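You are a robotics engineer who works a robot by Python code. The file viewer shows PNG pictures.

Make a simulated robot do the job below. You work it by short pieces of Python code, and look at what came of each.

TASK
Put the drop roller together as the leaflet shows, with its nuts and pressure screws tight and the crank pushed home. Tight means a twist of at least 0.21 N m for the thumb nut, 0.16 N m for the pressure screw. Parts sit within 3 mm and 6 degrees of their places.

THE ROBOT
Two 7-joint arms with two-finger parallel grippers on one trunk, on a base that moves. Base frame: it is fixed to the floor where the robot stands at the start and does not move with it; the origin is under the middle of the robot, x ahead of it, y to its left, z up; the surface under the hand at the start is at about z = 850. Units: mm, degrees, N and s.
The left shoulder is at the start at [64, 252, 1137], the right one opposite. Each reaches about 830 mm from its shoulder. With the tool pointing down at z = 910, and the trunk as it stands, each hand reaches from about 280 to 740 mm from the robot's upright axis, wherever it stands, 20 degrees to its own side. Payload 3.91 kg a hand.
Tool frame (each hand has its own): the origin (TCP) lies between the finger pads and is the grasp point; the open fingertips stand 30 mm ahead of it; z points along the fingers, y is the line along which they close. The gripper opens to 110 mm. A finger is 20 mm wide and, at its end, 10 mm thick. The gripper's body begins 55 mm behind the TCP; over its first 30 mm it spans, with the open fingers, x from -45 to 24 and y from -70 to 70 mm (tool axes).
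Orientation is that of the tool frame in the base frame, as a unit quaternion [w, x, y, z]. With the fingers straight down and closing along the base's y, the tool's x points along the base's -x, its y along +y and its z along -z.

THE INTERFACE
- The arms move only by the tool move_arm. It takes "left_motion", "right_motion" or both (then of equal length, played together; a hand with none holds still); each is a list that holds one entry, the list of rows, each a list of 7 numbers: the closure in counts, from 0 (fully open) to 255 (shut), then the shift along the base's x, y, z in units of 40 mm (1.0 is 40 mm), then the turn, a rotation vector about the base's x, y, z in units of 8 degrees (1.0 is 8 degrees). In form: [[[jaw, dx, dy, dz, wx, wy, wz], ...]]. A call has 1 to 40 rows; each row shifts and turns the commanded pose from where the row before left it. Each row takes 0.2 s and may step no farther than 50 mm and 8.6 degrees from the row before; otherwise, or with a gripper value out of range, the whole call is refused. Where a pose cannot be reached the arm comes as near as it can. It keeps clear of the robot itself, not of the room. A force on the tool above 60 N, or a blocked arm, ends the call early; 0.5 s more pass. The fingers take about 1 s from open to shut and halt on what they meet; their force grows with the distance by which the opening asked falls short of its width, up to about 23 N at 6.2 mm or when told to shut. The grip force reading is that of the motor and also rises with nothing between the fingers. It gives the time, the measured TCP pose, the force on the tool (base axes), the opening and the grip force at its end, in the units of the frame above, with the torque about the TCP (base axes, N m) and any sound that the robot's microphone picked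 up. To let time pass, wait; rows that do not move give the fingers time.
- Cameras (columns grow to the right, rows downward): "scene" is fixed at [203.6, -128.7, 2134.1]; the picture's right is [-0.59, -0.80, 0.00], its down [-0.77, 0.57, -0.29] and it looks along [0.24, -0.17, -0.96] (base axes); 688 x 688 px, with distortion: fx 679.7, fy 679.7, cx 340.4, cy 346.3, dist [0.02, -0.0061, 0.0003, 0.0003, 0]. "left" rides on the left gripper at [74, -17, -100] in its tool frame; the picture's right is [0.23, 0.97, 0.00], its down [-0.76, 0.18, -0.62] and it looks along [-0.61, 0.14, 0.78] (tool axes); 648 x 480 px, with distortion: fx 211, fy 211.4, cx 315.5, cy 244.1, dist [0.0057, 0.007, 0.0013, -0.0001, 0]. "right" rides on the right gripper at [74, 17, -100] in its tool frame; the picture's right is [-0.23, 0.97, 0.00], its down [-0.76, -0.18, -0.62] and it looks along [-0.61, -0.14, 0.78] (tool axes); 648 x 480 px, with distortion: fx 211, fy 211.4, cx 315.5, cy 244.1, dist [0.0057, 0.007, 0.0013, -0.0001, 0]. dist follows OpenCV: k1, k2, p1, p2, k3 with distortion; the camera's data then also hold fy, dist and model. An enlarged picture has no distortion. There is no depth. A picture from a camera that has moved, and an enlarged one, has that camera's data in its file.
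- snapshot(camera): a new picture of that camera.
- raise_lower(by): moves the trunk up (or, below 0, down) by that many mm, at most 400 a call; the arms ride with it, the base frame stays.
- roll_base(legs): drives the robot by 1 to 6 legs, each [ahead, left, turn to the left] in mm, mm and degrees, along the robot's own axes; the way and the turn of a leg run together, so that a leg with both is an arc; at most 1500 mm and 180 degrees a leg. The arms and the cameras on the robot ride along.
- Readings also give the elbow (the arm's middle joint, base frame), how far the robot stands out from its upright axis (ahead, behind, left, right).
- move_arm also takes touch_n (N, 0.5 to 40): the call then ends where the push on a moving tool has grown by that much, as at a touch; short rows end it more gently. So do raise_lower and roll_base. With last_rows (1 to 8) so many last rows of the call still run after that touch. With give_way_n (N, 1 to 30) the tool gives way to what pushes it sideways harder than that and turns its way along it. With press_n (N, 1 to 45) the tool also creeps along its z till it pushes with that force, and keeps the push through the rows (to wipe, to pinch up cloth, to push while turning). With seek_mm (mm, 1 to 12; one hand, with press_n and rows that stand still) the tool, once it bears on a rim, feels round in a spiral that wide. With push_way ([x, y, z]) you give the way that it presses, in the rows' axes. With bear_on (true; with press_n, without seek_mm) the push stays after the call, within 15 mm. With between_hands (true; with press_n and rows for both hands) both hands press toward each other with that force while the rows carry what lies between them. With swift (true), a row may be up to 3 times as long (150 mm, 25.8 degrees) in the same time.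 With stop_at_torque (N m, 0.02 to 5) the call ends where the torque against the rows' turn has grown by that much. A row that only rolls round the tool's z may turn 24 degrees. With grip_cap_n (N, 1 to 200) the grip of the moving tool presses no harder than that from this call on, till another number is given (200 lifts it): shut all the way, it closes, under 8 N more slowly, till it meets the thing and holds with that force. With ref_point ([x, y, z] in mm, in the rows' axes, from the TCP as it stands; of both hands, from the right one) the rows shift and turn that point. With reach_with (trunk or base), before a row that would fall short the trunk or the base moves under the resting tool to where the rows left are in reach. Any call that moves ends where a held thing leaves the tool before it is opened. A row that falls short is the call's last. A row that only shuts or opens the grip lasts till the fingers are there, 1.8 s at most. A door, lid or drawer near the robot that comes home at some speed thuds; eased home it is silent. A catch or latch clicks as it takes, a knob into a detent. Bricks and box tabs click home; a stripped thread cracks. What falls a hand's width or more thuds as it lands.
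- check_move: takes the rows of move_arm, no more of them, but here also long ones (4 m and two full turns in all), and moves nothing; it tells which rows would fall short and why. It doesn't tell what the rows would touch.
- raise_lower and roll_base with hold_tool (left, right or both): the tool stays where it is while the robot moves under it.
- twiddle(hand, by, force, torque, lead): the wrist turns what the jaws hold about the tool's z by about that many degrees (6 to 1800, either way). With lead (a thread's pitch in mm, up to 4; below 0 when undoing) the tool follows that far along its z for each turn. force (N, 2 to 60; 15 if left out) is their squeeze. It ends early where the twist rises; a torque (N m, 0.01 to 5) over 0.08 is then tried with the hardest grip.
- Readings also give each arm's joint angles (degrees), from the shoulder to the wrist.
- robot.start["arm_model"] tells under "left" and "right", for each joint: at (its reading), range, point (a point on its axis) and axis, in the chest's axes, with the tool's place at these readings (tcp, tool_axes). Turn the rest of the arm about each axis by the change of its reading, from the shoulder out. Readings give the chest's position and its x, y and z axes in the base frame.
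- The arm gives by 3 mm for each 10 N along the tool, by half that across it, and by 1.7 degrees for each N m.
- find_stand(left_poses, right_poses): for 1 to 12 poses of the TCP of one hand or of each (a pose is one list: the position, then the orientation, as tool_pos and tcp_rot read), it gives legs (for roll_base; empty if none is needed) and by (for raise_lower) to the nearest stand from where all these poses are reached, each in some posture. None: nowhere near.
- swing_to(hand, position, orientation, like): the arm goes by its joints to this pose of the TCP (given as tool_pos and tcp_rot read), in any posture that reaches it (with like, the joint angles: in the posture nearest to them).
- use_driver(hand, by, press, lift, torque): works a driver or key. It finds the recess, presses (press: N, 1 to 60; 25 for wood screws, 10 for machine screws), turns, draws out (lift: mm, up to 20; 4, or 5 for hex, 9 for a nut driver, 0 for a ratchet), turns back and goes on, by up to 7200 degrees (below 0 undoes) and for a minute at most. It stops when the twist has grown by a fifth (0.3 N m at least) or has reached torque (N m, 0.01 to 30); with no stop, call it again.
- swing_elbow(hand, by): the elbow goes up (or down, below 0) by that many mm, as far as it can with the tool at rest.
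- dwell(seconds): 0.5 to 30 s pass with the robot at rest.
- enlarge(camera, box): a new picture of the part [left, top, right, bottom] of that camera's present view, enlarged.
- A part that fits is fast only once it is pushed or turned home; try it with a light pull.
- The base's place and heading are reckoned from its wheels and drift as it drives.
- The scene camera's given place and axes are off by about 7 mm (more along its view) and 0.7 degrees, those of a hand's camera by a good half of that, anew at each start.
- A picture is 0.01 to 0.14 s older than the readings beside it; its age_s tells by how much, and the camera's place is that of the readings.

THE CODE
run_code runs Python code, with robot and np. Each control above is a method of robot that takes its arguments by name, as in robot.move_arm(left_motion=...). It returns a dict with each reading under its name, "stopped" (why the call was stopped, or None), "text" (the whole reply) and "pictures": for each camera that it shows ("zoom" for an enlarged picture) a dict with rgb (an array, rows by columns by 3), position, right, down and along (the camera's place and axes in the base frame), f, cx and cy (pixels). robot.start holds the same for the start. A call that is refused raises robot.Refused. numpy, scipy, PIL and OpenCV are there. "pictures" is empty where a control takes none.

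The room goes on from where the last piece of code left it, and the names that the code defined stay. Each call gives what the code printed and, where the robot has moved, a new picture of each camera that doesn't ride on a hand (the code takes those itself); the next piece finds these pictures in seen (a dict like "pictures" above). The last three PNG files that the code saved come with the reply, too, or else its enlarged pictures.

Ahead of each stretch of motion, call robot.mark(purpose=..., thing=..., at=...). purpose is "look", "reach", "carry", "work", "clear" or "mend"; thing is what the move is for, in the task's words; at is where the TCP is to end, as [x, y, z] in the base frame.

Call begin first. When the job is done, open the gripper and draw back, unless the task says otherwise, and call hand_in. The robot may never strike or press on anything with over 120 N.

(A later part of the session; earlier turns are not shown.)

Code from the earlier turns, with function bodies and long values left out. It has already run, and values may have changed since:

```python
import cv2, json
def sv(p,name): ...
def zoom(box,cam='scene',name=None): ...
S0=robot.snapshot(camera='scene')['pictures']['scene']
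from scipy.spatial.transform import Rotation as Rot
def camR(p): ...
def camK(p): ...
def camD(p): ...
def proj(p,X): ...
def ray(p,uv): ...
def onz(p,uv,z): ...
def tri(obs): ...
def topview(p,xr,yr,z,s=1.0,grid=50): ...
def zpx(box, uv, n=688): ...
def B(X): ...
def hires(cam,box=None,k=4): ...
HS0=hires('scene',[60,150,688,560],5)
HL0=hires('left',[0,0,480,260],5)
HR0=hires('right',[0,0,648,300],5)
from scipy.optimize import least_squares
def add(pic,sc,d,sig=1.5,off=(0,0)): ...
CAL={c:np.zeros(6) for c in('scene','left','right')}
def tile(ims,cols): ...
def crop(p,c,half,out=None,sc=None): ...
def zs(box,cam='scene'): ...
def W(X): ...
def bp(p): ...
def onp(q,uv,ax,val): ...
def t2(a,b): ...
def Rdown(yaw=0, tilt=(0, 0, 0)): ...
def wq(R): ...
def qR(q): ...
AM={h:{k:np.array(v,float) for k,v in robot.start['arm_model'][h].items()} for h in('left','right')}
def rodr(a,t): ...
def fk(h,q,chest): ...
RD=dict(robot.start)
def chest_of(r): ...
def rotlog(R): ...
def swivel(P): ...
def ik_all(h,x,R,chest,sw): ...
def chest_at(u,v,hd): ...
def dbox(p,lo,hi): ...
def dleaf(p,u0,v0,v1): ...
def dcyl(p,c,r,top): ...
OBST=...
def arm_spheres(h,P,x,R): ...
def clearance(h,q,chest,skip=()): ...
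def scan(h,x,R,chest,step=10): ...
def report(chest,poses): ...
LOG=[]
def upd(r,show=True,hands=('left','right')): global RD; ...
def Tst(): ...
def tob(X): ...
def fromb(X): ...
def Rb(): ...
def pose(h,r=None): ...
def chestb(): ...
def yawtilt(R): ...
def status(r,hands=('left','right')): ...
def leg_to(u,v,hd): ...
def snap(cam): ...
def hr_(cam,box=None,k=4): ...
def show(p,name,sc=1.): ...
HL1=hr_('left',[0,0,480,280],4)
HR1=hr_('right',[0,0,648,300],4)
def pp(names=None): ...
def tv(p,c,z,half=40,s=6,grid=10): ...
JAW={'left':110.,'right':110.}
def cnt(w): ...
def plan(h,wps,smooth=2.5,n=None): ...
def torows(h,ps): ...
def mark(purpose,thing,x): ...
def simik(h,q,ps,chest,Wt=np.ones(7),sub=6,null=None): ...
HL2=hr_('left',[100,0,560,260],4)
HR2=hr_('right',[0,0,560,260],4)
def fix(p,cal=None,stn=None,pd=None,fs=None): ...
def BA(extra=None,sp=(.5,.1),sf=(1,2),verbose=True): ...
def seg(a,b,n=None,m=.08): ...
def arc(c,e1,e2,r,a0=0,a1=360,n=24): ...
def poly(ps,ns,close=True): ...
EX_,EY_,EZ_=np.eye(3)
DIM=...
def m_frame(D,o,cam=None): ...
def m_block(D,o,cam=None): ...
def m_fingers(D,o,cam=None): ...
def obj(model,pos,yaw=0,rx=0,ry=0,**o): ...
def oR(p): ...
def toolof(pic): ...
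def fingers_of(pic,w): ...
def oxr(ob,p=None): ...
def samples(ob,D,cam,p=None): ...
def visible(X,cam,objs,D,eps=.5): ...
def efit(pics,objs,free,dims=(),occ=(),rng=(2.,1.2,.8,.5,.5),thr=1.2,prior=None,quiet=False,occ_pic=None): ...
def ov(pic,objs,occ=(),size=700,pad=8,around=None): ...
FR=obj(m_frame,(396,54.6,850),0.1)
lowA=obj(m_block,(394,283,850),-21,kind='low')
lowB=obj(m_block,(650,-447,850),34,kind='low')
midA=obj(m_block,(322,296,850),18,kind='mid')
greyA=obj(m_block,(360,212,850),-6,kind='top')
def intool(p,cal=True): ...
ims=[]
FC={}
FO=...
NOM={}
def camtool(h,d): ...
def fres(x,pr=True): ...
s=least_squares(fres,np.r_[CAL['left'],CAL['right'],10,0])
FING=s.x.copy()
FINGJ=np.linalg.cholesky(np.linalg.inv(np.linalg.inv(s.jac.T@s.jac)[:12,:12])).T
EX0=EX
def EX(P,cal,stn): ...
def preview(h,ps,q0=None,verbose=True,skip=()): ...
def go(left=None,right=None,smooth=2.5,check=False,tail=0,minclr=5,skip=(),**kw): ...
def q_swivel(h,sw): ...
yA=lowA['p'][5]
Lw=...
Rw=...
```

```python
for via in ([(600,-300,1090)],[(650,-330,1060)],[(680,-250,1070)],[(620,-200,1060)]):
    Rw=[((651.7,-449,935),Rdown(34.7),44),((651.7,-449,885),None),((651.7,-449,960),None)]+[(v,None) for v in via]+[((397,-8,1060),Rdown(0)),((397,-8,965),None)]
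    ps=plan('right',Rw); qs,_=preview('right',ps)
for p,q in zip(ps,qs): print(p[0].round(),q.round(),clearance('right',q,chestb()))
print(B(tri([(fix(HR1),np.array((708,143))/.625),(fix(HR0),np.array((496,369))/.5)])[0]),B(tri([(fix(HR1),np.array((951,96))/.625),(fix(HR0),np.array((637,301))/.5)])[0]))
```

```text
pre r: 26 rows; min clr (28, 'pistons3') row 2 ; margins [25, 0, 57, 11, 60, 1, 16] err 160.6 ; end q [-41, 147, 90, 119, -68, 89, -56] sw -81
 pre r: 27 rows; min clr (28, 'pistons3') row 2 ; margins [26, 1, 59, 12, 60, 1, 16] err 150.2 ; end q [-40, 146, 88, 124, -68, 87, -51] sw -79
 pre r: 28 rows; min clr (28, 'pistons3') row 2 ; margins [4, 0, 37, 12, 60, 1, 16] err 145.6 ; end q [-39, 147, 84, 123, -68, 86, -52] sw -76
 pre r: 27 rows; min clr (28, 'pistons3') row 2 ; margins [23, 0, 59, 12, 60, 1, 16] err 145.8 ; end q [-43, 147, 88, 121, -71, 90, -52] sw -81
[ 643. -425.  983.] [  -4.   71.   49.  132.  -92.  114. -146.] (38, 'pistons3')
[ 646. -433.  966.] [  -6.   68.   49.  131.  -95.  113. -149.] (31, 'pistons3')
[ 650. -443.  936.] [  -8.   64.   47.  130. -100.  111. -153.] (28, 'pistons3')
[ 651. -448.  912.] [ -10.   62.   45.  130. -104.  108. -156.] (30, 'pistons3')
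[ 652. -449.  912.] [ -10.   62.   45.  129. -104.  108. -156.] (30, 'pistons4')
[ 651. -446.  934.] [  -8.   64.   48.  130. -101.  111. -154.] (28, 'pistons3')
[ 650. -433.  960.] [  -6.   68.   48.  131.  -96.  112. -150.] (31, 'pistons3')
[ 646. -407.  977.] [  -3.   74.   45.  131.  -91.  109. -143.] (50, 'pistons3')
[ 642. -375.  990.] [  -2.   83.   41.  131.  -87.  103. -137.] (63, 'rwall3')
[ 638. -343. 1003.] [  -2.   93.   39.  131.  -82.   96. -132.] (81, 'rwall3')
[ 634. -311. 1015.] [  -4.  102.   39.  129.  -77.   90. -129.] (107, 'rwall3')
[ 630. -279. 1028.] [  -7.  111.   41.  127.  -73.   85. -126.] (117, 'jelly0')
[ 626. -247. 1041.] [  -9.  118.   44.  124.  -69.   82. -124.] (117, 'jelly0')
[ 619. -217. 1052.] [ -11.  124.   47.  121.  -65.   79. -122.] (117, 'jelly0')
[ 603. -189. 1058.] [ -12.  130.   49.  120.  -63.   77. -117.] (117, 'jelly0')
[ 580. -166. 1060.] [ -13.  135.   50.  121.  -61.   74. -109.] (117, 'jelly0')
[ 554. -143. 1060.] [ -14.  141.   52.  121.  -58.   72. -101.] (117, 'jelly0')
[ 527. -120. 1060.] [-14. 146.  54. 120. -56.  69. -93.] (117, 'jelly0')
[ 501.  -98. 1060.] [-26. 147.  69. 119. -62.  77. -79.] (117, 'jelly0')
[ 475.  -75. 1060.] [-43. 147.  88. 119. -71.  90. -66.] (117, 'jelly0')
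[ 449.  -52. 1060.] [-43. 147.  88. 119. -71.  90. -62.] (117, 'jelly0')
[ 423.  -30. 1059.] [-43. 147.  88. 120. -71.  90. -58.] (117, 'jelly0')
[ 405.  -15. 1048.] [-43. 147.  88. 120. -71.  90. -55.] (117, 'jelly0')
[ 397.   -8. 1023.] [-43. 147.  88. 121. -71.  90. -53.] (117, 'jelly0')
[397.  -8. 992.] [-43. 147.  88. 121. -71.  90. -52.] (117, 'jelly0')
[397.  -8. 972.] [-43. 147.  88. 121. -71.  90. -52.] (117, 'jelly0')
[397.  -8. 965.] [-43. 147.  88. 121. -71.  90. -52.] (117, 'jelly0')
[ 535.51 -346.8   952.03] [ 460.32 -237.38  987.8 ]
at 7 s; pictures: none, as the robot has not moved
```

```python
sv(tile([tv(HS0,(830,-750),851,(100,60),3.5,20),tv(HR1,(830,-750),851,(100,60),3.5,20),tv(HL2,(450,390),851,(100,60),3.5,20)],3),'a.png')
zoom([560,230,688,420],name='b.png')
_clear0=clearance
def clearance(h,q,chest,skip=()):
    x,R,P,A=fk(h,q,chest); c,r=arm_spheres(h,P,x,R); r=r.astype(float); r[3]=50; r[4]=48
    e1=np.cross(A[3],P[3]-P[1]); e1/=np.linalg.norm(e1); e2=np.cross(A[3],e1); t=np.linspace(0,2*np.pi,16,endpoint=False)[:,None]
    ring=np.concatenate([P[3]+s*44*A[3]+46*(np.cos(t)*e1+np.sin(t)*e2) for s in(1,-1)]); c=np.r_[c,ring]; r=np.r_[r,np.full(32,8.)]; best=(1e9,'')
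    for n,f in OBST.items():
        if n in skip: continue
        d=f(c)-r; i=d.argmin(); best=min(best,(round(float(d[i])),n+(str(i) if i<10 else 'E')))
    return best
OBST['rwall']=lambda p:p[:,1]+778
Rw=[((651.6,-449.4,935),Rdown(34.7),44,25),((651.6,-449.4,886),None,None,15)]
ps=plan('right',Rw); qs,_=preview('right',ps)
for p,q in zip(ps,qs): print(p[0].round(),q.round(),fk('right',q,chestb())[2][3].round(),clearance('right',q,chestb()),clearance('right',q,chestb(),['rwall']))
```

```text
pre r: 9 rows; min clr (19, 'pistonsE') row 3 ; margins [55, 76, 97, 12, 56, 1, 15] err 0.0 ; end q [-11, 61, 42, 129, -108, 104, -157] sw -110
[ 642. -424.  985.] [  -4.   71.   50.  132.  -91.  114. -146.] [ 514. -676. 1052.] (35, 'pistonsE') (35, 'pistonsE')
[ 644. -429.  974.] [  -5.   69.   49.  132.  -93.  113. -148.] [ 507. -678. 1044.] (28, 'pistonsE') (28, 'pistonsE')
[ 648. -438.  957.] [  -6.   66.   49.  131.  -97.  113. -151.] [ 495. -681. 1032.] (21, 'pistonsE') (21, 'pistonsE')
[ 650. -445.  938.] [  -8.   64.   48.  130. -100.  111. -154.] [ 485. -684. 1023.] (19, 'pistonsE') (19, 'pistonsE')
[ 651. -449.  923.] [  -9.   63.   47.  130. -103.  109. -155.] [ 477. -685. 1017.] (21, 'pistonsE') (21, 'pistonsE')
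[ 652. -449.  908.] [ -10.   62.   45.  129. -105.  107. -156.] [ 473. -686. 1014.] (25, 'pistonsE') (25, 'pistonsE')
[ 652. -449.  896.] [ -11.   61.   43.  129. -106.  106. -157.] [ 469. -687. 1011.] (24, 'rwallE') (26, 'pistons4')
[ 652. -449.  889.] [ -11.   61.   42.  129. -107.  105. -157.] [ 467. -687. 1010.] (22, 'pistons4') (22, 'pistons4')
[ 652. -449.  886.] [ -11.   61.   42.  129. -108.  104. -157.] [ 467. -687. 1009.] (20, 'pistons4') (20, 'pistons4')
at 7 s; pictures: a.png, b.png
```

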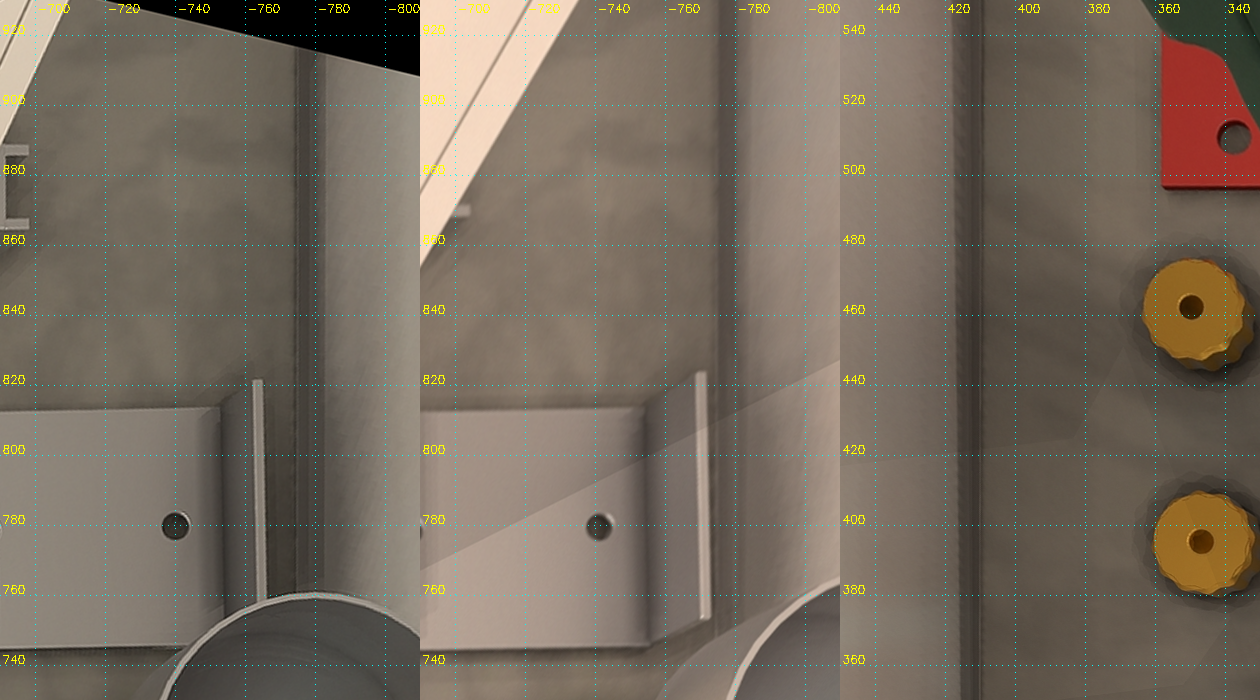

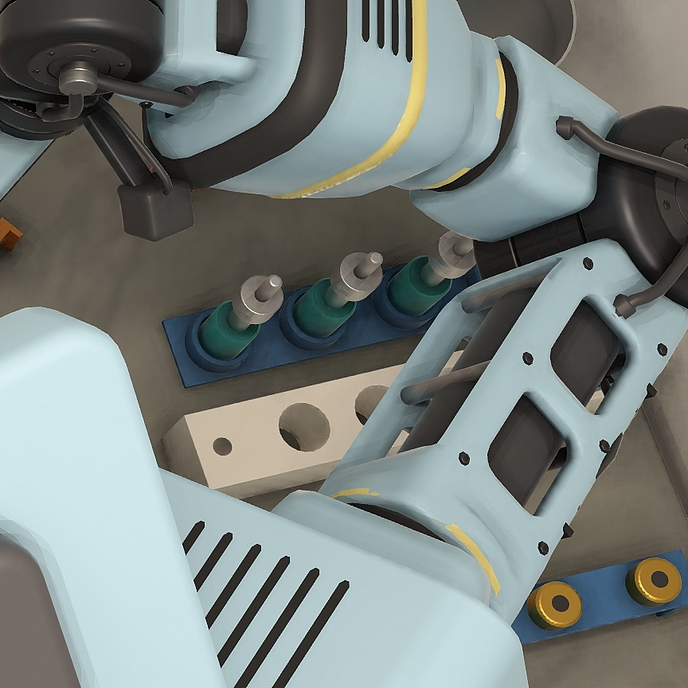

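```python
OBST['rwall']=lambda p:p[:,1]+779; OBST['lwall']=lambda p:413-p[:,1]
mark('reach','lower bearing blocks',(651.6,-449.4,887.5))
upd(robot.swing_elbow(hand='right',by=28),hands=['right'])
a=lowA['p']
Lw=[((a[0]+10,a[1]-10,965),Rdown(80),44),((a[0],a[1],925),Rdown(a[5]+180),44),((a[0],a[1],886),None,None,18)]
Rw=[((651.6,-449.4,930),Rdown(34.7),44,25),((651.6,-449.4,887.5),None,None,15)]
r=go(Lw,Rw,minclr=15)
```

```text
t 8.2 stopped: None {}
 r pos [ 640.87 -420.59  989.  ] yaw 34.79 tilt [-0.1  -0.06] w 49.0 gf 0.1 F [-0.5 -0.1 -0.2] T [0.01 0.02 0.02] 
    q [-19.7, 75.0, 62.5, 132.1, -87.8, 107.8, -144.7] sw -106 elb [ 514. -686. 1084.] (30, 'rwallE')
 pre l: 27 rows; min clr (46, 'lwall5') row 23 ; margins [51, 57, 63, 55, 66, 14, 1] err 0.0 ; end q [106, 41, -84, 89, -98, 89, -14] sw 95
 pre r: 27 rows; min clr (16, 'rwallE') row 14 ; margins [40, 72, 85, 12, 61, 7, 18] err 0.0 ; end q [-26, 67, 51, 129, -103, 95, -154] sw -100
t 13.8 stopped: None {"left joints allow a turn about the tool's z of": [150.0, -190.0], "right joints allow a turn about the tool's z of": [330.0, -20.0]}
 l pos [393.84 285.06 884.2 ] yaw 157.94 tilt [-0.34 -0.  ] w 44.0 gf 0.0 F [ 1.05 -0.42  1.  ] T [0.01 0.04 0.04] 
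    q [104.4, 40.4, -81.9, 88.1, -99.3, 89.6, -14.9] sw 96 elb [  86.  294. 1082.] (47, 'lwall5')
 r pos [ 651.86 -448.84  888.1 ] yaw 34.90 tilt [-0.16  0.04] w 45.0 gf 0.0 F [-0.13  0.05  0.  ] T [-0.03 -0.    0.  ] 
    q [-25.2, 67.1, 50.5, 129.1, -103.2, 95.8, -154.4] sw -100 elb [ 476. -701. 1055.] (16, 'rwallE')
at 14 s; pictures: scene
```

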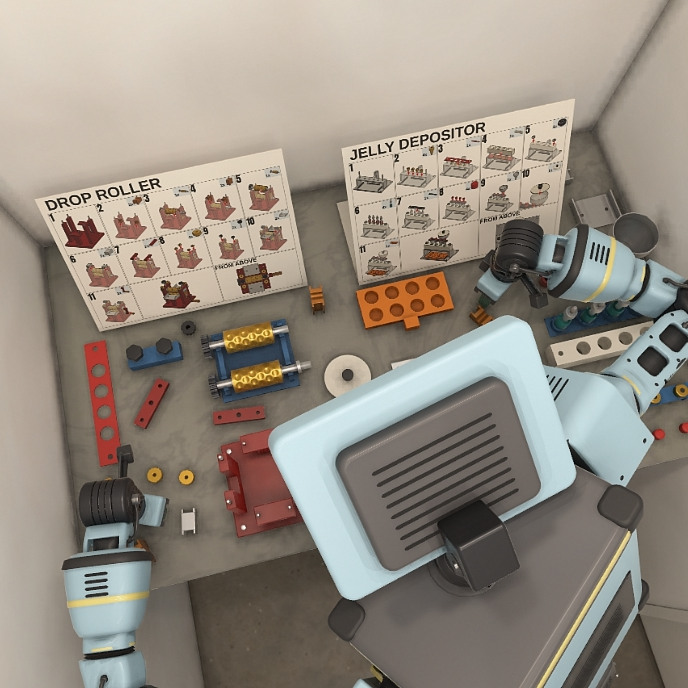

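```python
l=snap('left'); r=snap('right'); sv(tile([l['rgb'],r['rgb']],2),'a.png'); zoom([440,240,550,350],name='b.png')
print(LOG[-1]['text'])
```

```text
time: 13.8
left_tool_pos: [473.6, 109.7, 884.2]
left_tcp_rot: [0.003, 0.924, -0.383, 0.0]
left_wrist_force: [0.8, -0.8, 1.0]
left_torque: [0.02, 0.03, 0.04]
left_gripper_width: 44.0
left_grip_force: 0.0
left_joint angles: [104.4, 40.4, -81.9, 88.1, -99.3, 89.6, -14.9]
left_elbow: [192.6, 235.7, 1079.5]
right_tool_pos: [424.8, -666.7, 888.1]
right_tcp_rot: [-0.001, -0.104, 0.995, -0.001]
right_wrist_force: [-0.1, 0.1, 0.0]
right_torque: [-0.03, 0.01, 0.0]
right_gripper_width: 45.0
right_grip_force: 0.0
right_joint angles: [-25.2, 67.1, 50.5, 129.1, -103.2, 95.8, -154.4]
right_elbow: [163.5, -829.2, 1053.9]
left joints allow a turn about the tool's z of: [150.0, -190.0]
right joints allow a turn about the tool's z of: [330.0, -20.0]
trunk travel left (down, up): [-400.0, 114.0]
robot x, y, heading: [7.8, -284.8, 16.9]
stands out: [636.0, 291.0, 517.0, 639.0]
chest position: [51.6, -271.4, 1145.4]
chest axes: [[0.8527, 0.2616, -0.4522], [-0.2933, 0.956, 0.0], [0.4323, 0.1326, 0.8919]]
at 14 s; pictures: a.png, b.png
```

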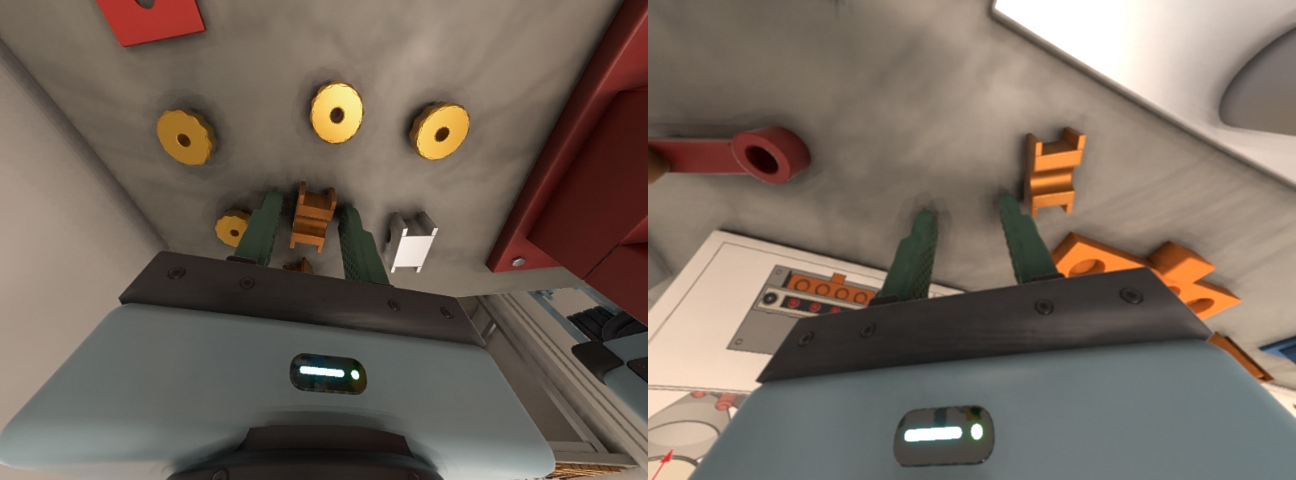

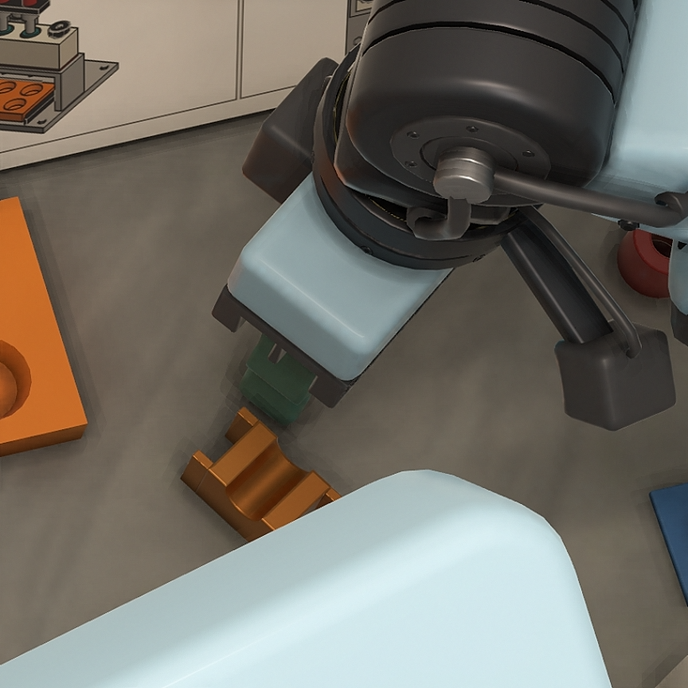

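```python
HR3=hr_('right',[330,100,492,235],4); HL3=hr_('left',[240,150,400,270],4)
q=bp(dict(r)); c=[onp(q,uv,2,869) for uv in[(1030-648,137),(1084-648,133),(1072-648,212),(1036-648,217)]]; c=np.array(c); print(c); m=c.mean(0); d=(c[2]+c[3]-c[0]-c[1]); 
lowB['p'][:]=(m[0],m[1],851,0,0,np.degrees(np.arctan2(d[1],d[0])))
efit([HR3],[lowB],['0125'],occ=[fingers_of(HR3,45)],rng=(3,2,1.2,.8,.5))
efit([HL3],[lowA],['0125'],occ=[fingers_of(HL3,44)],rng=(2,1.2,.8,.5))
sv(tile([ov(HR3,[lowB],[fingers_of(HR3,45)],600),ov(HL3,[lowA],[fingers_of(HL3,44)],600)],2),'a.png')
S1=snap('scene'); sv(np.abs(S1['rgb'].astype(int)-S0['rgb']).clip(0,85).astype(np.uint8)*3,'b.png')
```

```text
[[ 593.44 -436.72  869.  ]
 [ 582.25 -412.95  869.  ]
 [ 620.44 -388.86  869.  ]
 [ 631.79 -407.68  869.  ]]
n 206 med|e| 0.13 [[607.48, -412.04, 852.72, 0.0, 0.0, 30.17]] {}
n 232 med|e| 0.15 [[393.76, 284.7, 852.03, 0.0, 0.0, -21.36]] {}
at 14 s; pictures: a.png, b.png
```

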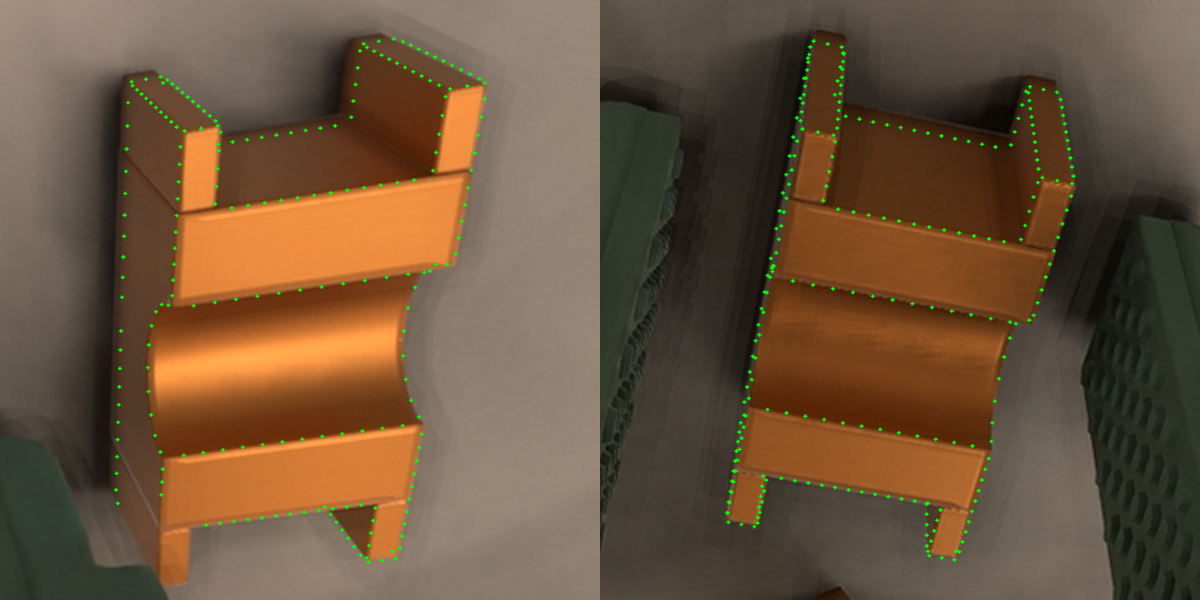

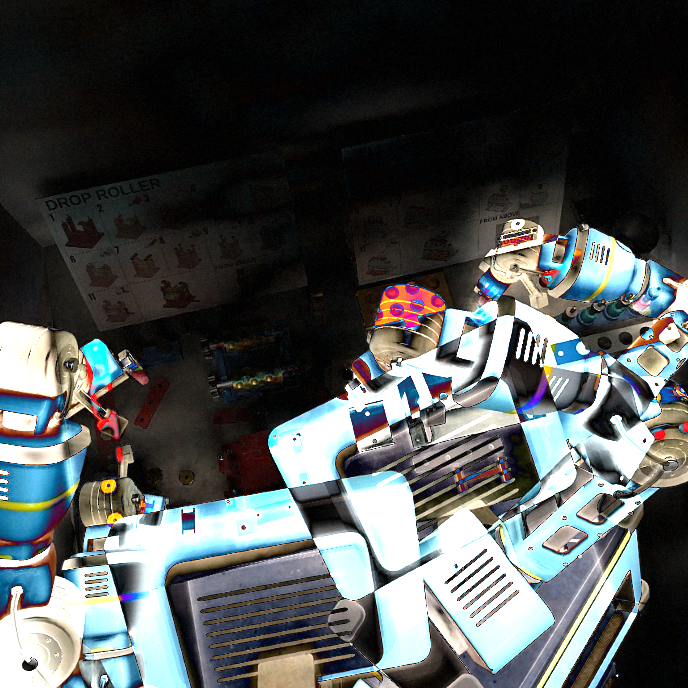

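```python
DIM['hl']=20.; DIM.update(tr=18.,ti=11.)
def m_ring(D,o,cam=None): return [arc((0,0,0),EX_,EY_,D[k],n=30) for k in o['r']],[]
tube=obj(m_ring,(535.5,-346.8,952),r=('tr','ti'))
efit([HR0,HR1,HR2],[tube],['012'],dims=('tr','ti'),rng=(3,2,1.2,.8))
sv(tile([ov(p,[tube],size=400) for p in(HR0,HR1,HR2)],3),'a.png')
def hand_pts(h,w):
    g=lambda lo,hi:np.stack(np.meshgrid(*[np.linspace(a,b,max(2,int(abs(b-a)/5)+1)) for a,b in zip(lo,hi)]),-1).reshape(-1,3)
    cy=17 if h=='right' else -17
    return np.concatenate([g((-24,-70,-55),(24,70,-110)),g((-45,-25,-55),(-24,25,-110)),g((55,cy-20,-82),(97,cy+20,-125)),g((-10,w/2,30),(10,w/2+10,10)),g((-10,-w/2,30),(10,-w/2-10,10)),g((-12,w/2,10),(12,w/2+20,-55)),g((-12,-w/2,10),(12,-w/2-20,-55))])
OBST['tube']=lambda p:dcyl(p,tube['p'][:2],DIM['tr'],tube['p'][2])
OBST['jelly']=lambda p:np.minimum(dbox(p,[436,-480,850],[486,-215,946]),np.minimum(dcyl(p,(460,-237),5,990),dcyl(p,(460,-457),5,990)))
def hclear(h,x,R,w,skip=('table','frame')):
    P=R.apply(hand_pts(h,w))+x; return sorted((round(float(f(P).min()),1),n) for n,f in OBST.items() if n not in skip)[:3]
for yaw in(30,24,20,15): print(yaw,hclear('right',np.array([607.5,-412,888]),Rdown(yaw),44))
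Rw=[((648,-446,915),None,None,20),((607.5,-412,915),Rdown(22),44,20),((607.5,-412,888),None,None,14)]
go(right=Rw,check=True,smooth=1.5)
```

```text
n 160 med|e| 0.23 [[534.83, -345.98, 953.97, 0.0, 0.0, 0.0]] {'tr': 17.67, 'ti': 11.43}
30 [(6.6, 'tube'), (30.6, 'jelly'), (76.3, 'pistons')]
24 [(7.6, 'tube'), (29.9, 'jelly'), (71.0, 'pistons')]
20 [(9.8, 'tube'), (29.8, 'jelly'), (68.1, 'pistons')]
15 [(14.0, 'tube'), (30.1, 'jelly'), (65.2, 'pistons')]
 pre r: 8 rows; min clr (16, 'rwallE') row 0 ; margins [41, 77, 94, 5, 60, 15, 18] err 0.0 ; end q [-25, 70, 46, 139, -104, 94, -129] sw -98
every row is in reach
at 14 s; pictures: scene, a.png
```

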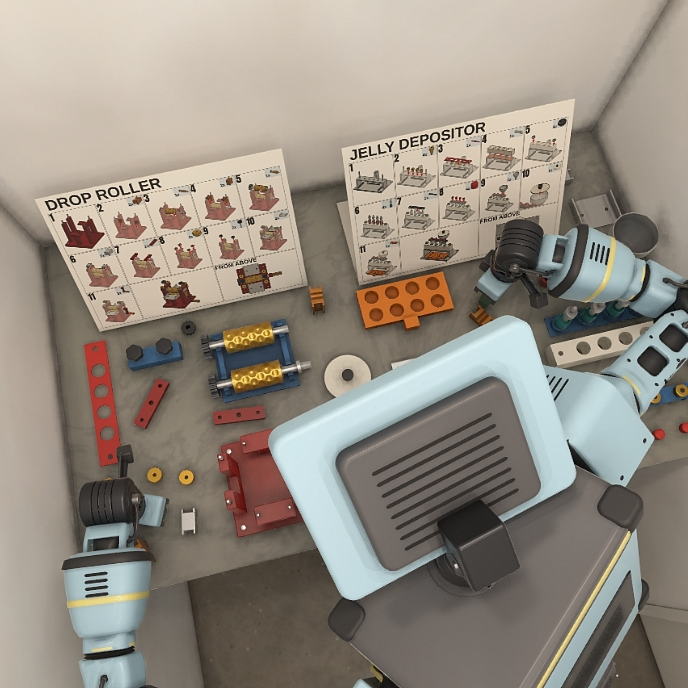

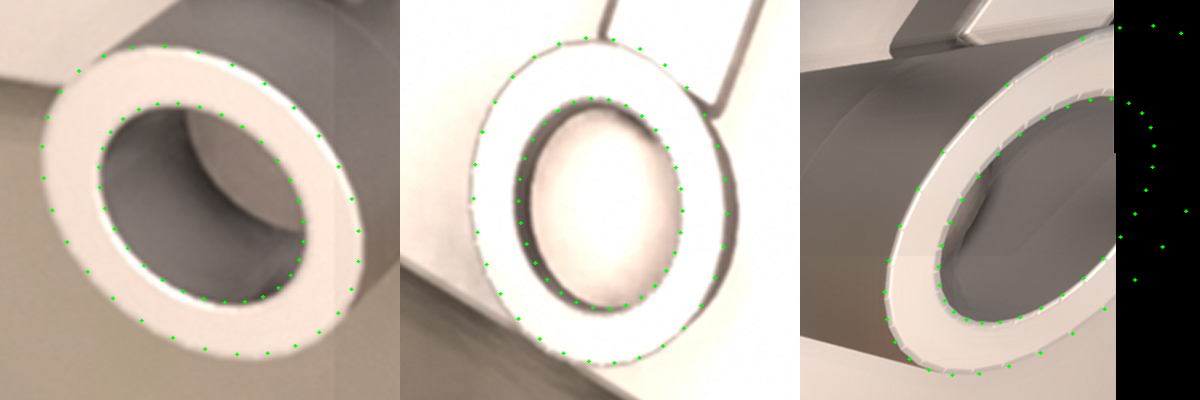

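```python
mark('mend','lower bearing block',(608.5,-413.7,888))
Rw=[((648,-446,915),None,None,20),((608.5,-413.7,915),Rdown(27),44,20),((608.5,-413.7,888),None,None,14)]
r=go(right=Rw,smooth=1.5)
HR4=hr_('right',[240,150,400,270],4)
efit([HR4],[lowB],['0125'],occ=[fingers_of(HR4,45)],rng=(2,1.2,.8,.5))
sv(tile([ov(HR4,[lowB],[fingers_of(HR4,45)],480,pad=60),snap('right')['rgb']],2),'a.png')
```

```text
pre r: 8 rows; min clr (16, 'rwallE') row 0 ; margins [41, 77, 93, 5, 60, 15, 18] err 0.0 ; end q [-25, 70, 47, 138, -104, 94, -135] sw -98
t 15.8 stopped: None {"right joints allow a turn about the tool's z of": [310.0, -30.0]}
 r pos [ 608.95 -415.    887.2 ] yaw 26.87 tilt [ 0.3  -0.11] w 45.0 gf 0.0 F [ 0.04  0.67 -0.3 ] T [-0.01 -0.02 -0.01] 
    q [-25.9, 69.6, 46.9, 138.1, -103.7, 93.9, -134.8] sw -98 elb [ 485. -698. 1062.] (22, 'rwallE')
n 237 med|e| 0.06 [[606.89, -412.4, 850.98, 0.0, 0.0, 30.01]] {}
at 16 s; pictures: scene, a.png
```

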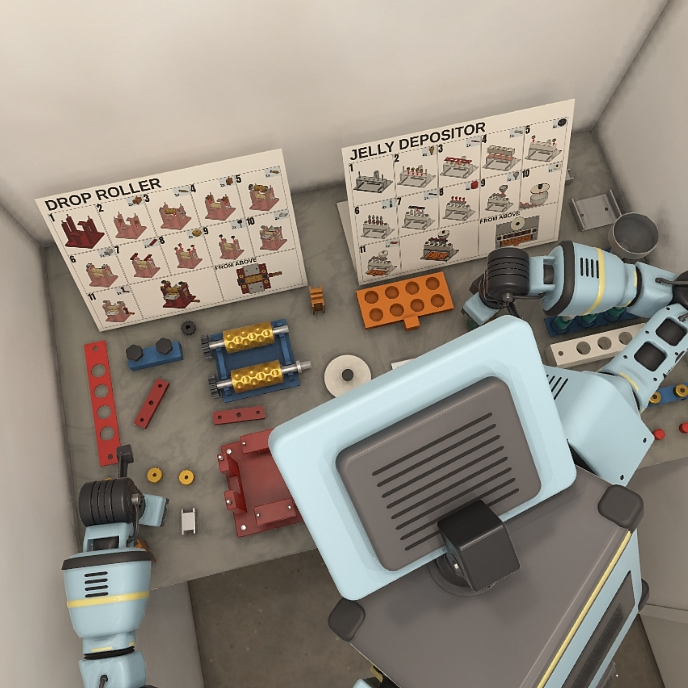

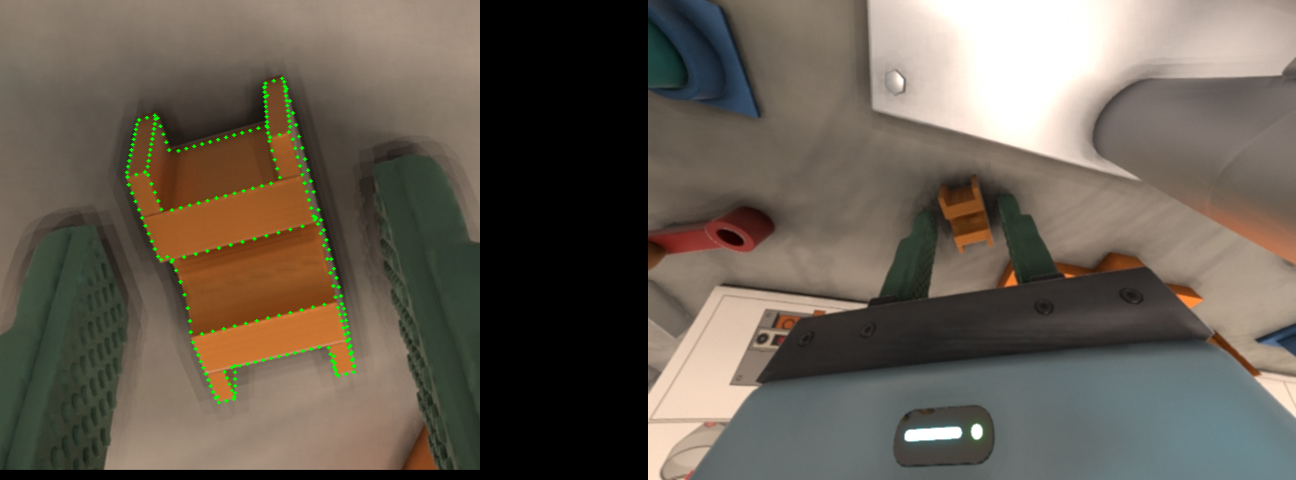

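```python
def raw(h,deltas,w=None,show=True,**kw):
    """deltas: list of (du,dv,dz[,rx,ry,rz]) in bench axes, mm and degrees"""
    if w is not None: JAW[h]=w
    Ri=Rb().inv(); rows=[]
    for d in deltas:
        d=np.r_[d,np.zeros(6-len(d))]; rows.append([cnt(JAW[h])]+[float(v) for v in Ri.apply(d[:3])/40]+[float(v) for v in Ri.apply(d[3:])/8])
    r=robot.move_arm(**{h+'_motion':[rows]},**kw); upd(r,show,[h]); return r
mark('reach','lower bearing blocks',pose('left')[0])
JAW.update(left=0.,right=0.)
upd(robot.move_arm(left_motion=[[[255,0,0,0,0,0,0]]],right_motion=[[[255,0,0,0,0,0,0]]]))
assert 20<RD['left_gripper_width']<26 and 20<RD['right_gripper_width']<26
Lw=[((394,285,940),None,None,25),((396,215,1043),Rdown(175)),((396.2,116.9,1043),Rdown(180),None,28)]
Rw=[((612,-416,950),None,None,20),((630,-385,1030),Rdown(20))]
mark('carry','lower bearing blocks',Lw[-1][0]); r=go(Lw,Rw)
HL5=hr_('left',[180,90,470,300],4); show(HL5,'a.png')
```

```text
t 16.6 stopped: None {'left_mean force': [-0.06, -0.06, 0.05], 'right_mean force': [0.19, -0.01, 0.03], "left joints allow a turn about the tool's z of": [150.0, -190.0], "right joints allow a turn about the tool's z of": [310.0, -30.0]}
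 l pos [395.01 284.35 883.9 ] yaw 158.41 tilt [-0.23 -0.12] w 23.8 gf 23.2 F [ 0.52 -0.21  0.5 ] T [-0.04  0.    0.  ] 
    q [104.3, 40.3, -81.9, 88.1, -99.3, 89.6, -14.5] sw 96 elb [  85.  293. 1081.] (48, 'lwall5')
 r pos [ 609.48 -415.21  887.2 ] yaw 26.87 tilt [ 0.2  -0.16] w 23.8 gf 23.3 F [ 0.51  0.33 -0.4 ] T [ 0.   -0.01  0.  ] 
    q [-25.9, 69.6, 46.9, 138.0, -103.7, 93.9, -134.9] sw -98 elb [ 485. -698. 1062.] (22, 'rwallE')
 pre l: 12 rows; min clr (47, 'lwall5') row 1 ; margins [52, 53, 65, 37, 65, 10, 134] err 0.0 ; end q [118, 30, -75, 107, -84, 105, 38] sw 99
 pre r: 12 rows; min clr (21, 'rwallE') row 1 ; margins [40, 63, 85, 5, 61, 7, 37] err 0.0 ; end q [-15, 84, 62, 132, -80, 108, -121] sw -104
t 19.4 stopped: None {"left joints allow a turn about the tool's z of": [210.0, -130.0], "right joints allow a turn about the tool's z of": [290.0, -50.0]}
 l pos [ 394.96  116.86 1044.3 ] yaw 179.79 tilt [0.45 0.09] w 23.8 gf 22.3 F [-0.02  0.32 -1.6 ] T [-0.01 -0.    0.  ] 
    q [123.0, 30.9, -79.7, 107.6, -81.1, 101.5, 37.8] sw 94 elb [ 141.  278. 1170.] (81, 'lwallE')
 r pos [ 629.59 -383.99 1030.  ] yaw 20.22 tilt [0.21 0.08] w 23.8 gf 23.4 F [ 0.12  0.49 -2.2 ] T [-0.01  0.04  0.02] 
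    q [-13.2, 84.0, 61.4, 132.3, -78.9, 108.4, -120.8] sw -104 elb [ 549. -664. 1118.] (51, 'rwallE')
at 19 s; pictures: scene, a.png
```

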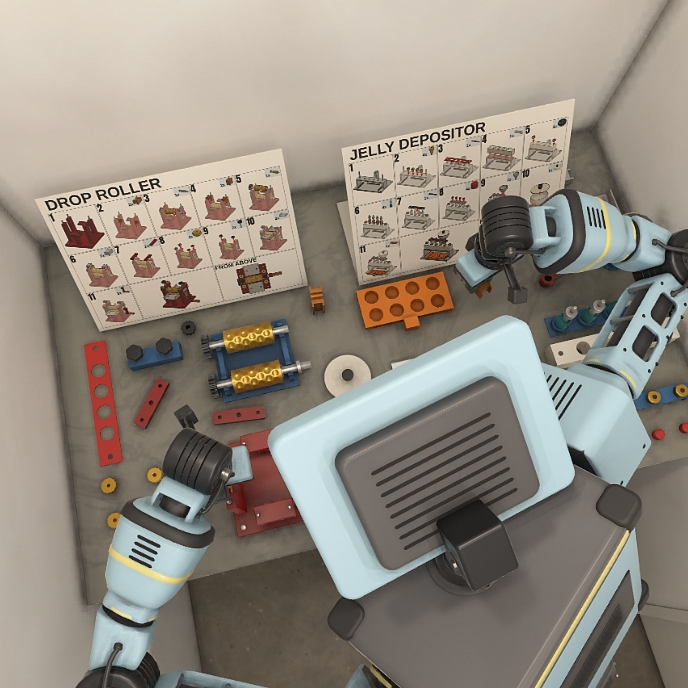

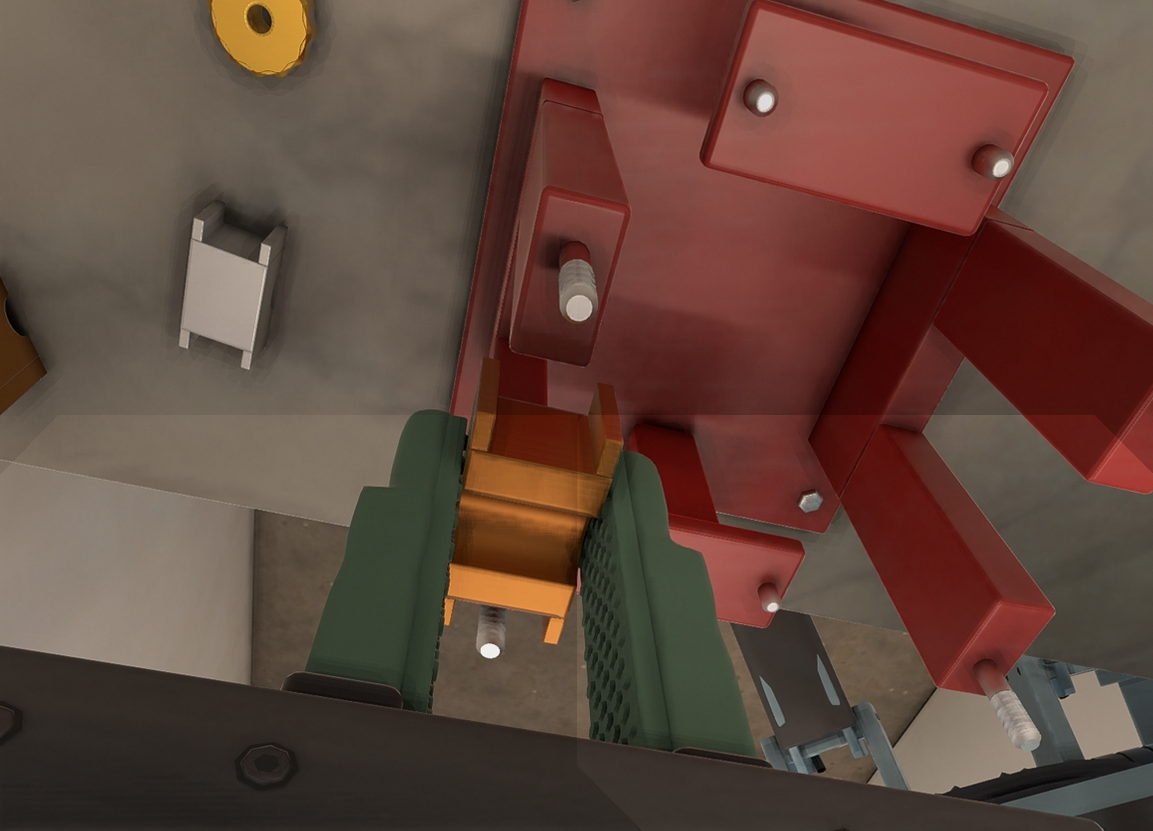

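```python
import copy
def cp(o): o=dict(o); o['p']=o['p'].copy(); o['o']=dict(o['o']); return o
def rel(a,b):
    """pose of a in b's frame: xyz, rotvec deg"""
    Ra,Rb_=oR(a['p']),oR(b['p']); return Rb_.T@(a['p'][:3]-b['p'][:3]),np.degrees(rotlog(Rb_.T@Ra))
def fitframe(p,occ,free='012345',dims=(),**o):
    f=cp(FR); f['o'].update(o); efit([p],[f],[free],occ=occ,dims=dims,rng=(2.5,1.5,1.,.7,.6),prior=[{'0':2,'1':2,'2':1.5,'3':.25,'4':.25,'5':.5}[k] for k in free]+[1.]*len(dims)); return f
x,R=toolof(HL5); fg=fingers_of(HL5,23.8)
bl=obj(m_block,x+[0,0,-33.5],0,kind='low')
efit([HL5],[bl],['012345'],occ=[fg],rng=(2,1.2,.8,.5,.4))
f5=fitframe(HL5,[fg,bl]); print(rel(bl,f5))
f5=fitframe(HL5,[fg,bl],dims=('a','b','c','t','H','sh','sr','su','s0','s1','sw','sz')); print(rel(bl,f5))
sv(ov(HL5,[bl,f5],[fg],1100),'a.png')
```

```text
n 172 med|e| 0.13 [[392.43, 117.19, 1010.07, 1.0, -0.79, -0.37]] {}
n 320 med|e| 0.18 [[394.02, 54.59, 851.39, -0.06, 0.17, 0.02]] {}
(array([ -2.06,  62.44, 158.74]), array([ 1.06, -0.96, -0.39]))
n 323 med|e| 0.11 [[394.41, 55.0, 851.11, 0.41, -0.2, -0.13]] {'a': 16.53, 'b': 45.87, 'c': 62.48, 't': 7.7, 'H': 143.72, 'sh': 170.18, 'sr': 1.97, 'su': 36.28, 's0': 47.71, 's1': 78.12, 'sw': 32.78, 'sz': 90.61}
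(array([ -1.58,  63.32, 158.51]), array([ 0.59, -0.59, -0.24]))
at 19 s; pictures: a.png
```

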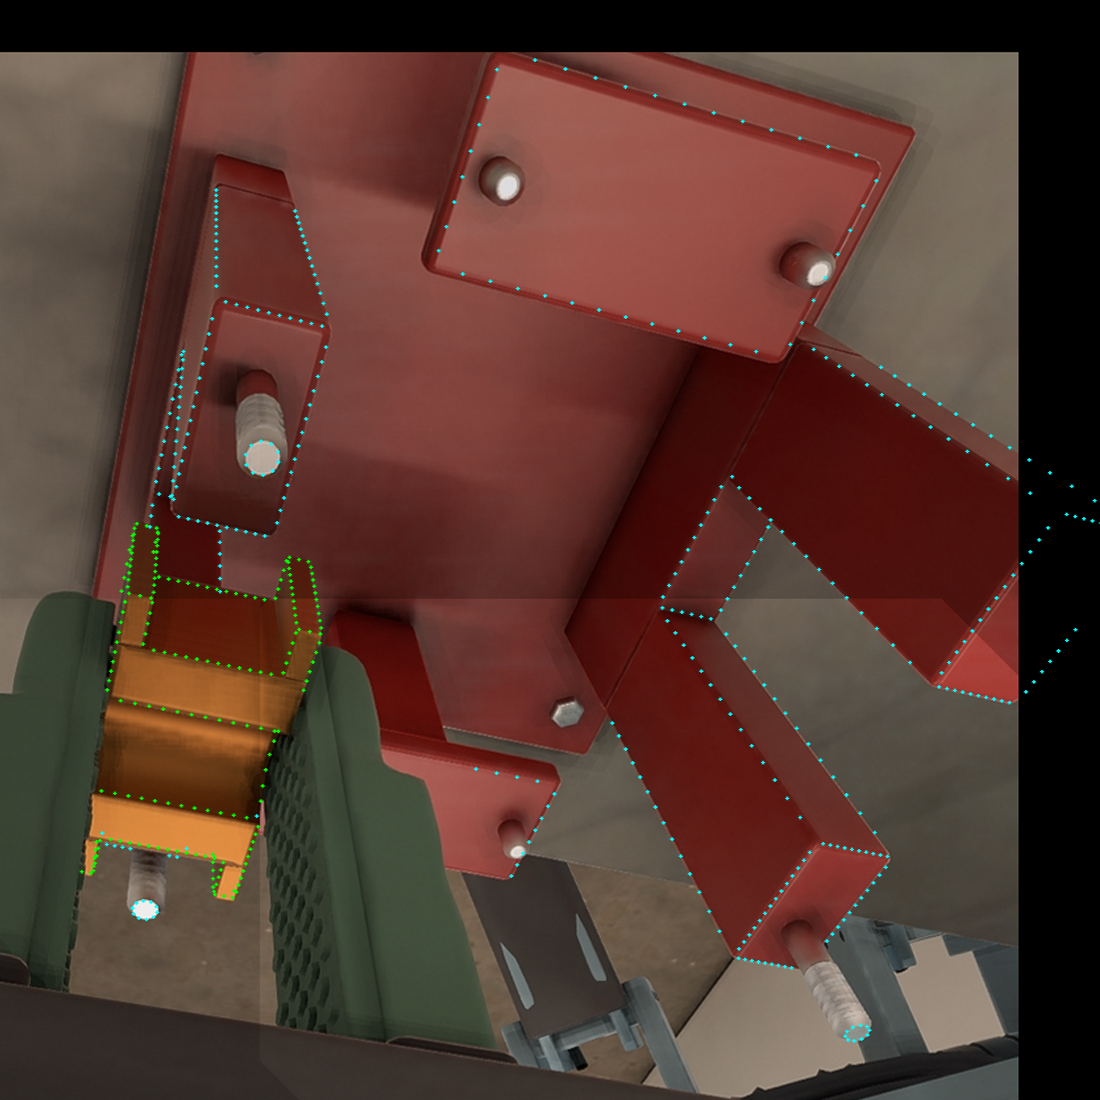

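```python
DIM.update(a=16.3,t=7.7,c=62.2,H=144.,sh=170.,su=36.,pr=1.7,pu=62.3,pv=27.3,pz=98.)
_mf=m_frame
def m_tips(D,o,cam=None):
    _,Bx=_mf(D,dict(side=2,shelf=False)); E=[]
    for a in(1,-1):
        for b in(1,-1):
            if o.get('studs',True): E.append(arc((a*D['su'],b*D['c'],D['sh']),EX_,EY_,D['sr'],n=16))
            if o.get('pins',True): E.append(arc((a*D['pu'],b*D['pv'],D['pz']),EX_,EY_,D['pr'],n=10))
    return E,Bx
def tipfit(p,occ,init=None,free='012345',dims=(),rng=(2,1.2,.8,.6,.5),**o):
    f=cp(init or FR); f['model']=m_tips; f['o']=o; efit([p],[f],[free],occ=occ,dims=dims,rng=rng,prior=[{'0':2,'1':2,'2':1.5,'3':.2,'4':.2,'5':.4}[k] for k in free]+[.3]*len(dims)); return f
def tipsheet(p,f,occ=()):
    q=bp(p); ims=[]; E,_=m_tips(DIM,f['o'])
    for X,_ in E:
        Xw=X@oR(f['p']).T+f['p'][:3]; c=proj(q,Xw.mean(0))[0]
        if 0<c[0]<p['rgb'].shape[1] and 0<c[1]<p['rgb'].shape[0]: ims.append(ov(p,[f],occ,220,pad=14,around=Xw))
    return tile(ims,6)
f5=tipfit(HL5,[fg,bl],f5,dims=('pr','sr')); print(rel(bl,f5))
f5=tipfit(HL5,[fg,bl],f5,dims=('pr','sr','pu','pv','pz','c')); print(rel(bl,f5))
sv(tipsheet(HL5,f5,[fg,bl]),'a.png')
# block in the tool frame, through the fingertip-calibrated mount
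def cam_in_tool(h): return camtool(h,CAL[h])
def intool_obj(p,ob):
    q=bp(p); C=camR(q).T; pos,Ct=cam_in_tool(p['cam']); M=Ct@C.T
    return M@(ob['p'][:3]-q['position'])+pos, M@oR(ob['p'])
a,b=intool_obj(HL5,bl); print(a,b); a,b=intool_obj(HL3,lowA); print(a,b)
```

```text
n 78 med|e| 0.07 [[393.74, 54.84, 851.57, 0.3, 0.07, -0.24]] {'pr': 1.69, 'sr': 1.96}
(array([ -1.77,  63.16, 158.17]), array([ 0.7 , -0.86, -0.13]))
n 78 med|e| 0.05 [[394.02, 55.04, 851.71, 0.35, 0.01, -0.22]] {'pr': 1.68, 'sr': 1.96, 'pu': 62.11, 'pv': 27.06, 'pz': 98.48, 'c': 62.2}
(array([ -1.87,  63.09, 157.98]), array([ 0.65, -0.8 , -0.15]))
[-2.24 -0.16 33.88] [[ 1.    0.   -0.02]
 [ 0.   -1.    0.01]
 [-0.01 -0.01 -1.  ]]
[-2.26  0.02 31.07] [[ 1.   -0.01  0.  ]
 [-0.01 -1.    0.  ]
 [ 0.   -0.   -1.  ]]
at 19 s; pictures: a.png
```

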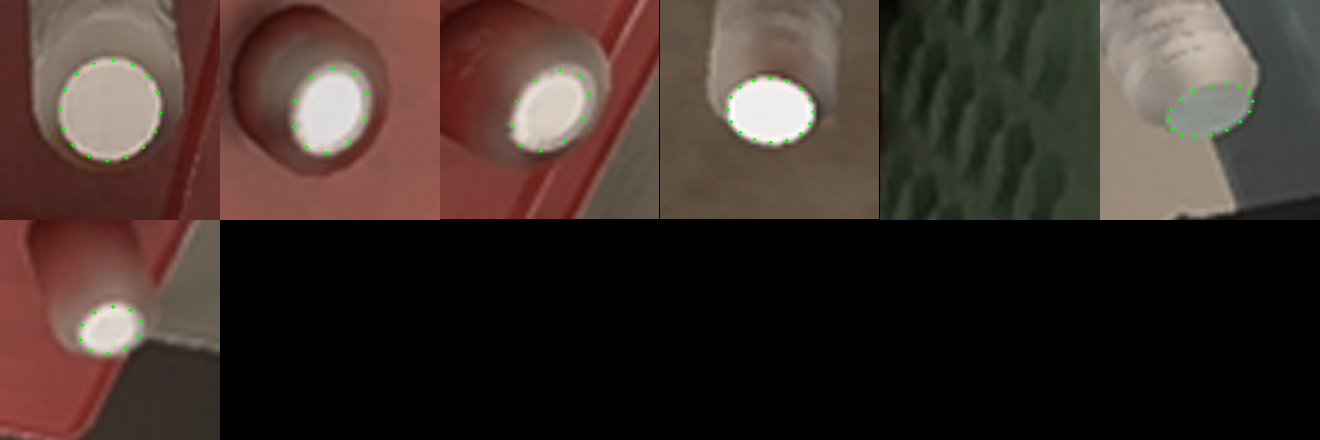

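```python
DIM.update(c=62.1,pu=62.05,pv=27.03,pz=98.3)
efit([HR4],[lowB],['015'],occ=[fingers_of(HR4,45)],dims=('L','Lb','T','C','g','hl'),rng=(.8,.5,.4),prior=[1,1,1]+[.3]*6)
efit([HL3],[lowA],['0125'],occ=[fingers_of(HL3,44)],rng=(1.2,.8,.5,.4)); print(intool_obj(HL3,lowA)[0], intool_obj(HR4,lowB)[0])
efit([HL5],[bl],['012345'],occ=[fg],rng=(.8,.5,.4,.4)); print(intool_obj(HL5,bl)[0]); f5=tipfit(HL5,[fg,bl],f5); print(rel(bl,f5))
b2=cp(bl); b2['p'][3:5]=(0.3,0); efit([HL5],[b2],['0125'],occ=[fg],rng=(.8,.5,.4,.4)); print(intool_obj(HL5,b2)[0],rel(b2,f5))
sv(tile([ov(HL5,[bl],[fg],700),ov(HL3,[lowA],[fingers_of(HL3,44)],700)],2),'a.png')
```

```text
n 237 med|e| 0.06 [[606.51, -412.53, 850.98, 0.0, 0.0, 30.09]] {'L': 21.64, 'Lb': 15.28, 'T': 11.94, 'C': 8.77, 'g': 7.29, 'hl': 20.61}
n 235 med|e| 0.11 [[394.31, 284.56, 850.7, 0.0, 0.0, -21.42]] {}
[-1.69 -0.05 32.4 ] [ 2.08  1.25 35.6 ]
n 191 med|e| 0.17 [[392.7, 117.19, 1010.69, 0.71, 0.17, -0.4]] {}
[-1.97 -0.17 33.25]
n 78 med|e| 0.05 [[394.08, 54.91, 851.84, 0.27, 0.01, -0.2]] {}
(array([ -1.64,  63.03, 158.56]), array([ 0.44,  0.16, -0.2 ]))
n 189 med|e| 0.17 [[392.71, 117.09, 1010.75, 0.3, 0.0, -0.34]] {}
[-1.96 -0.07 33.19] (array([ -1.62,  62.92, 158.61]), array([ 0.03, -0.01, -0.14]))
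at 19 s; pictures: a.png
```

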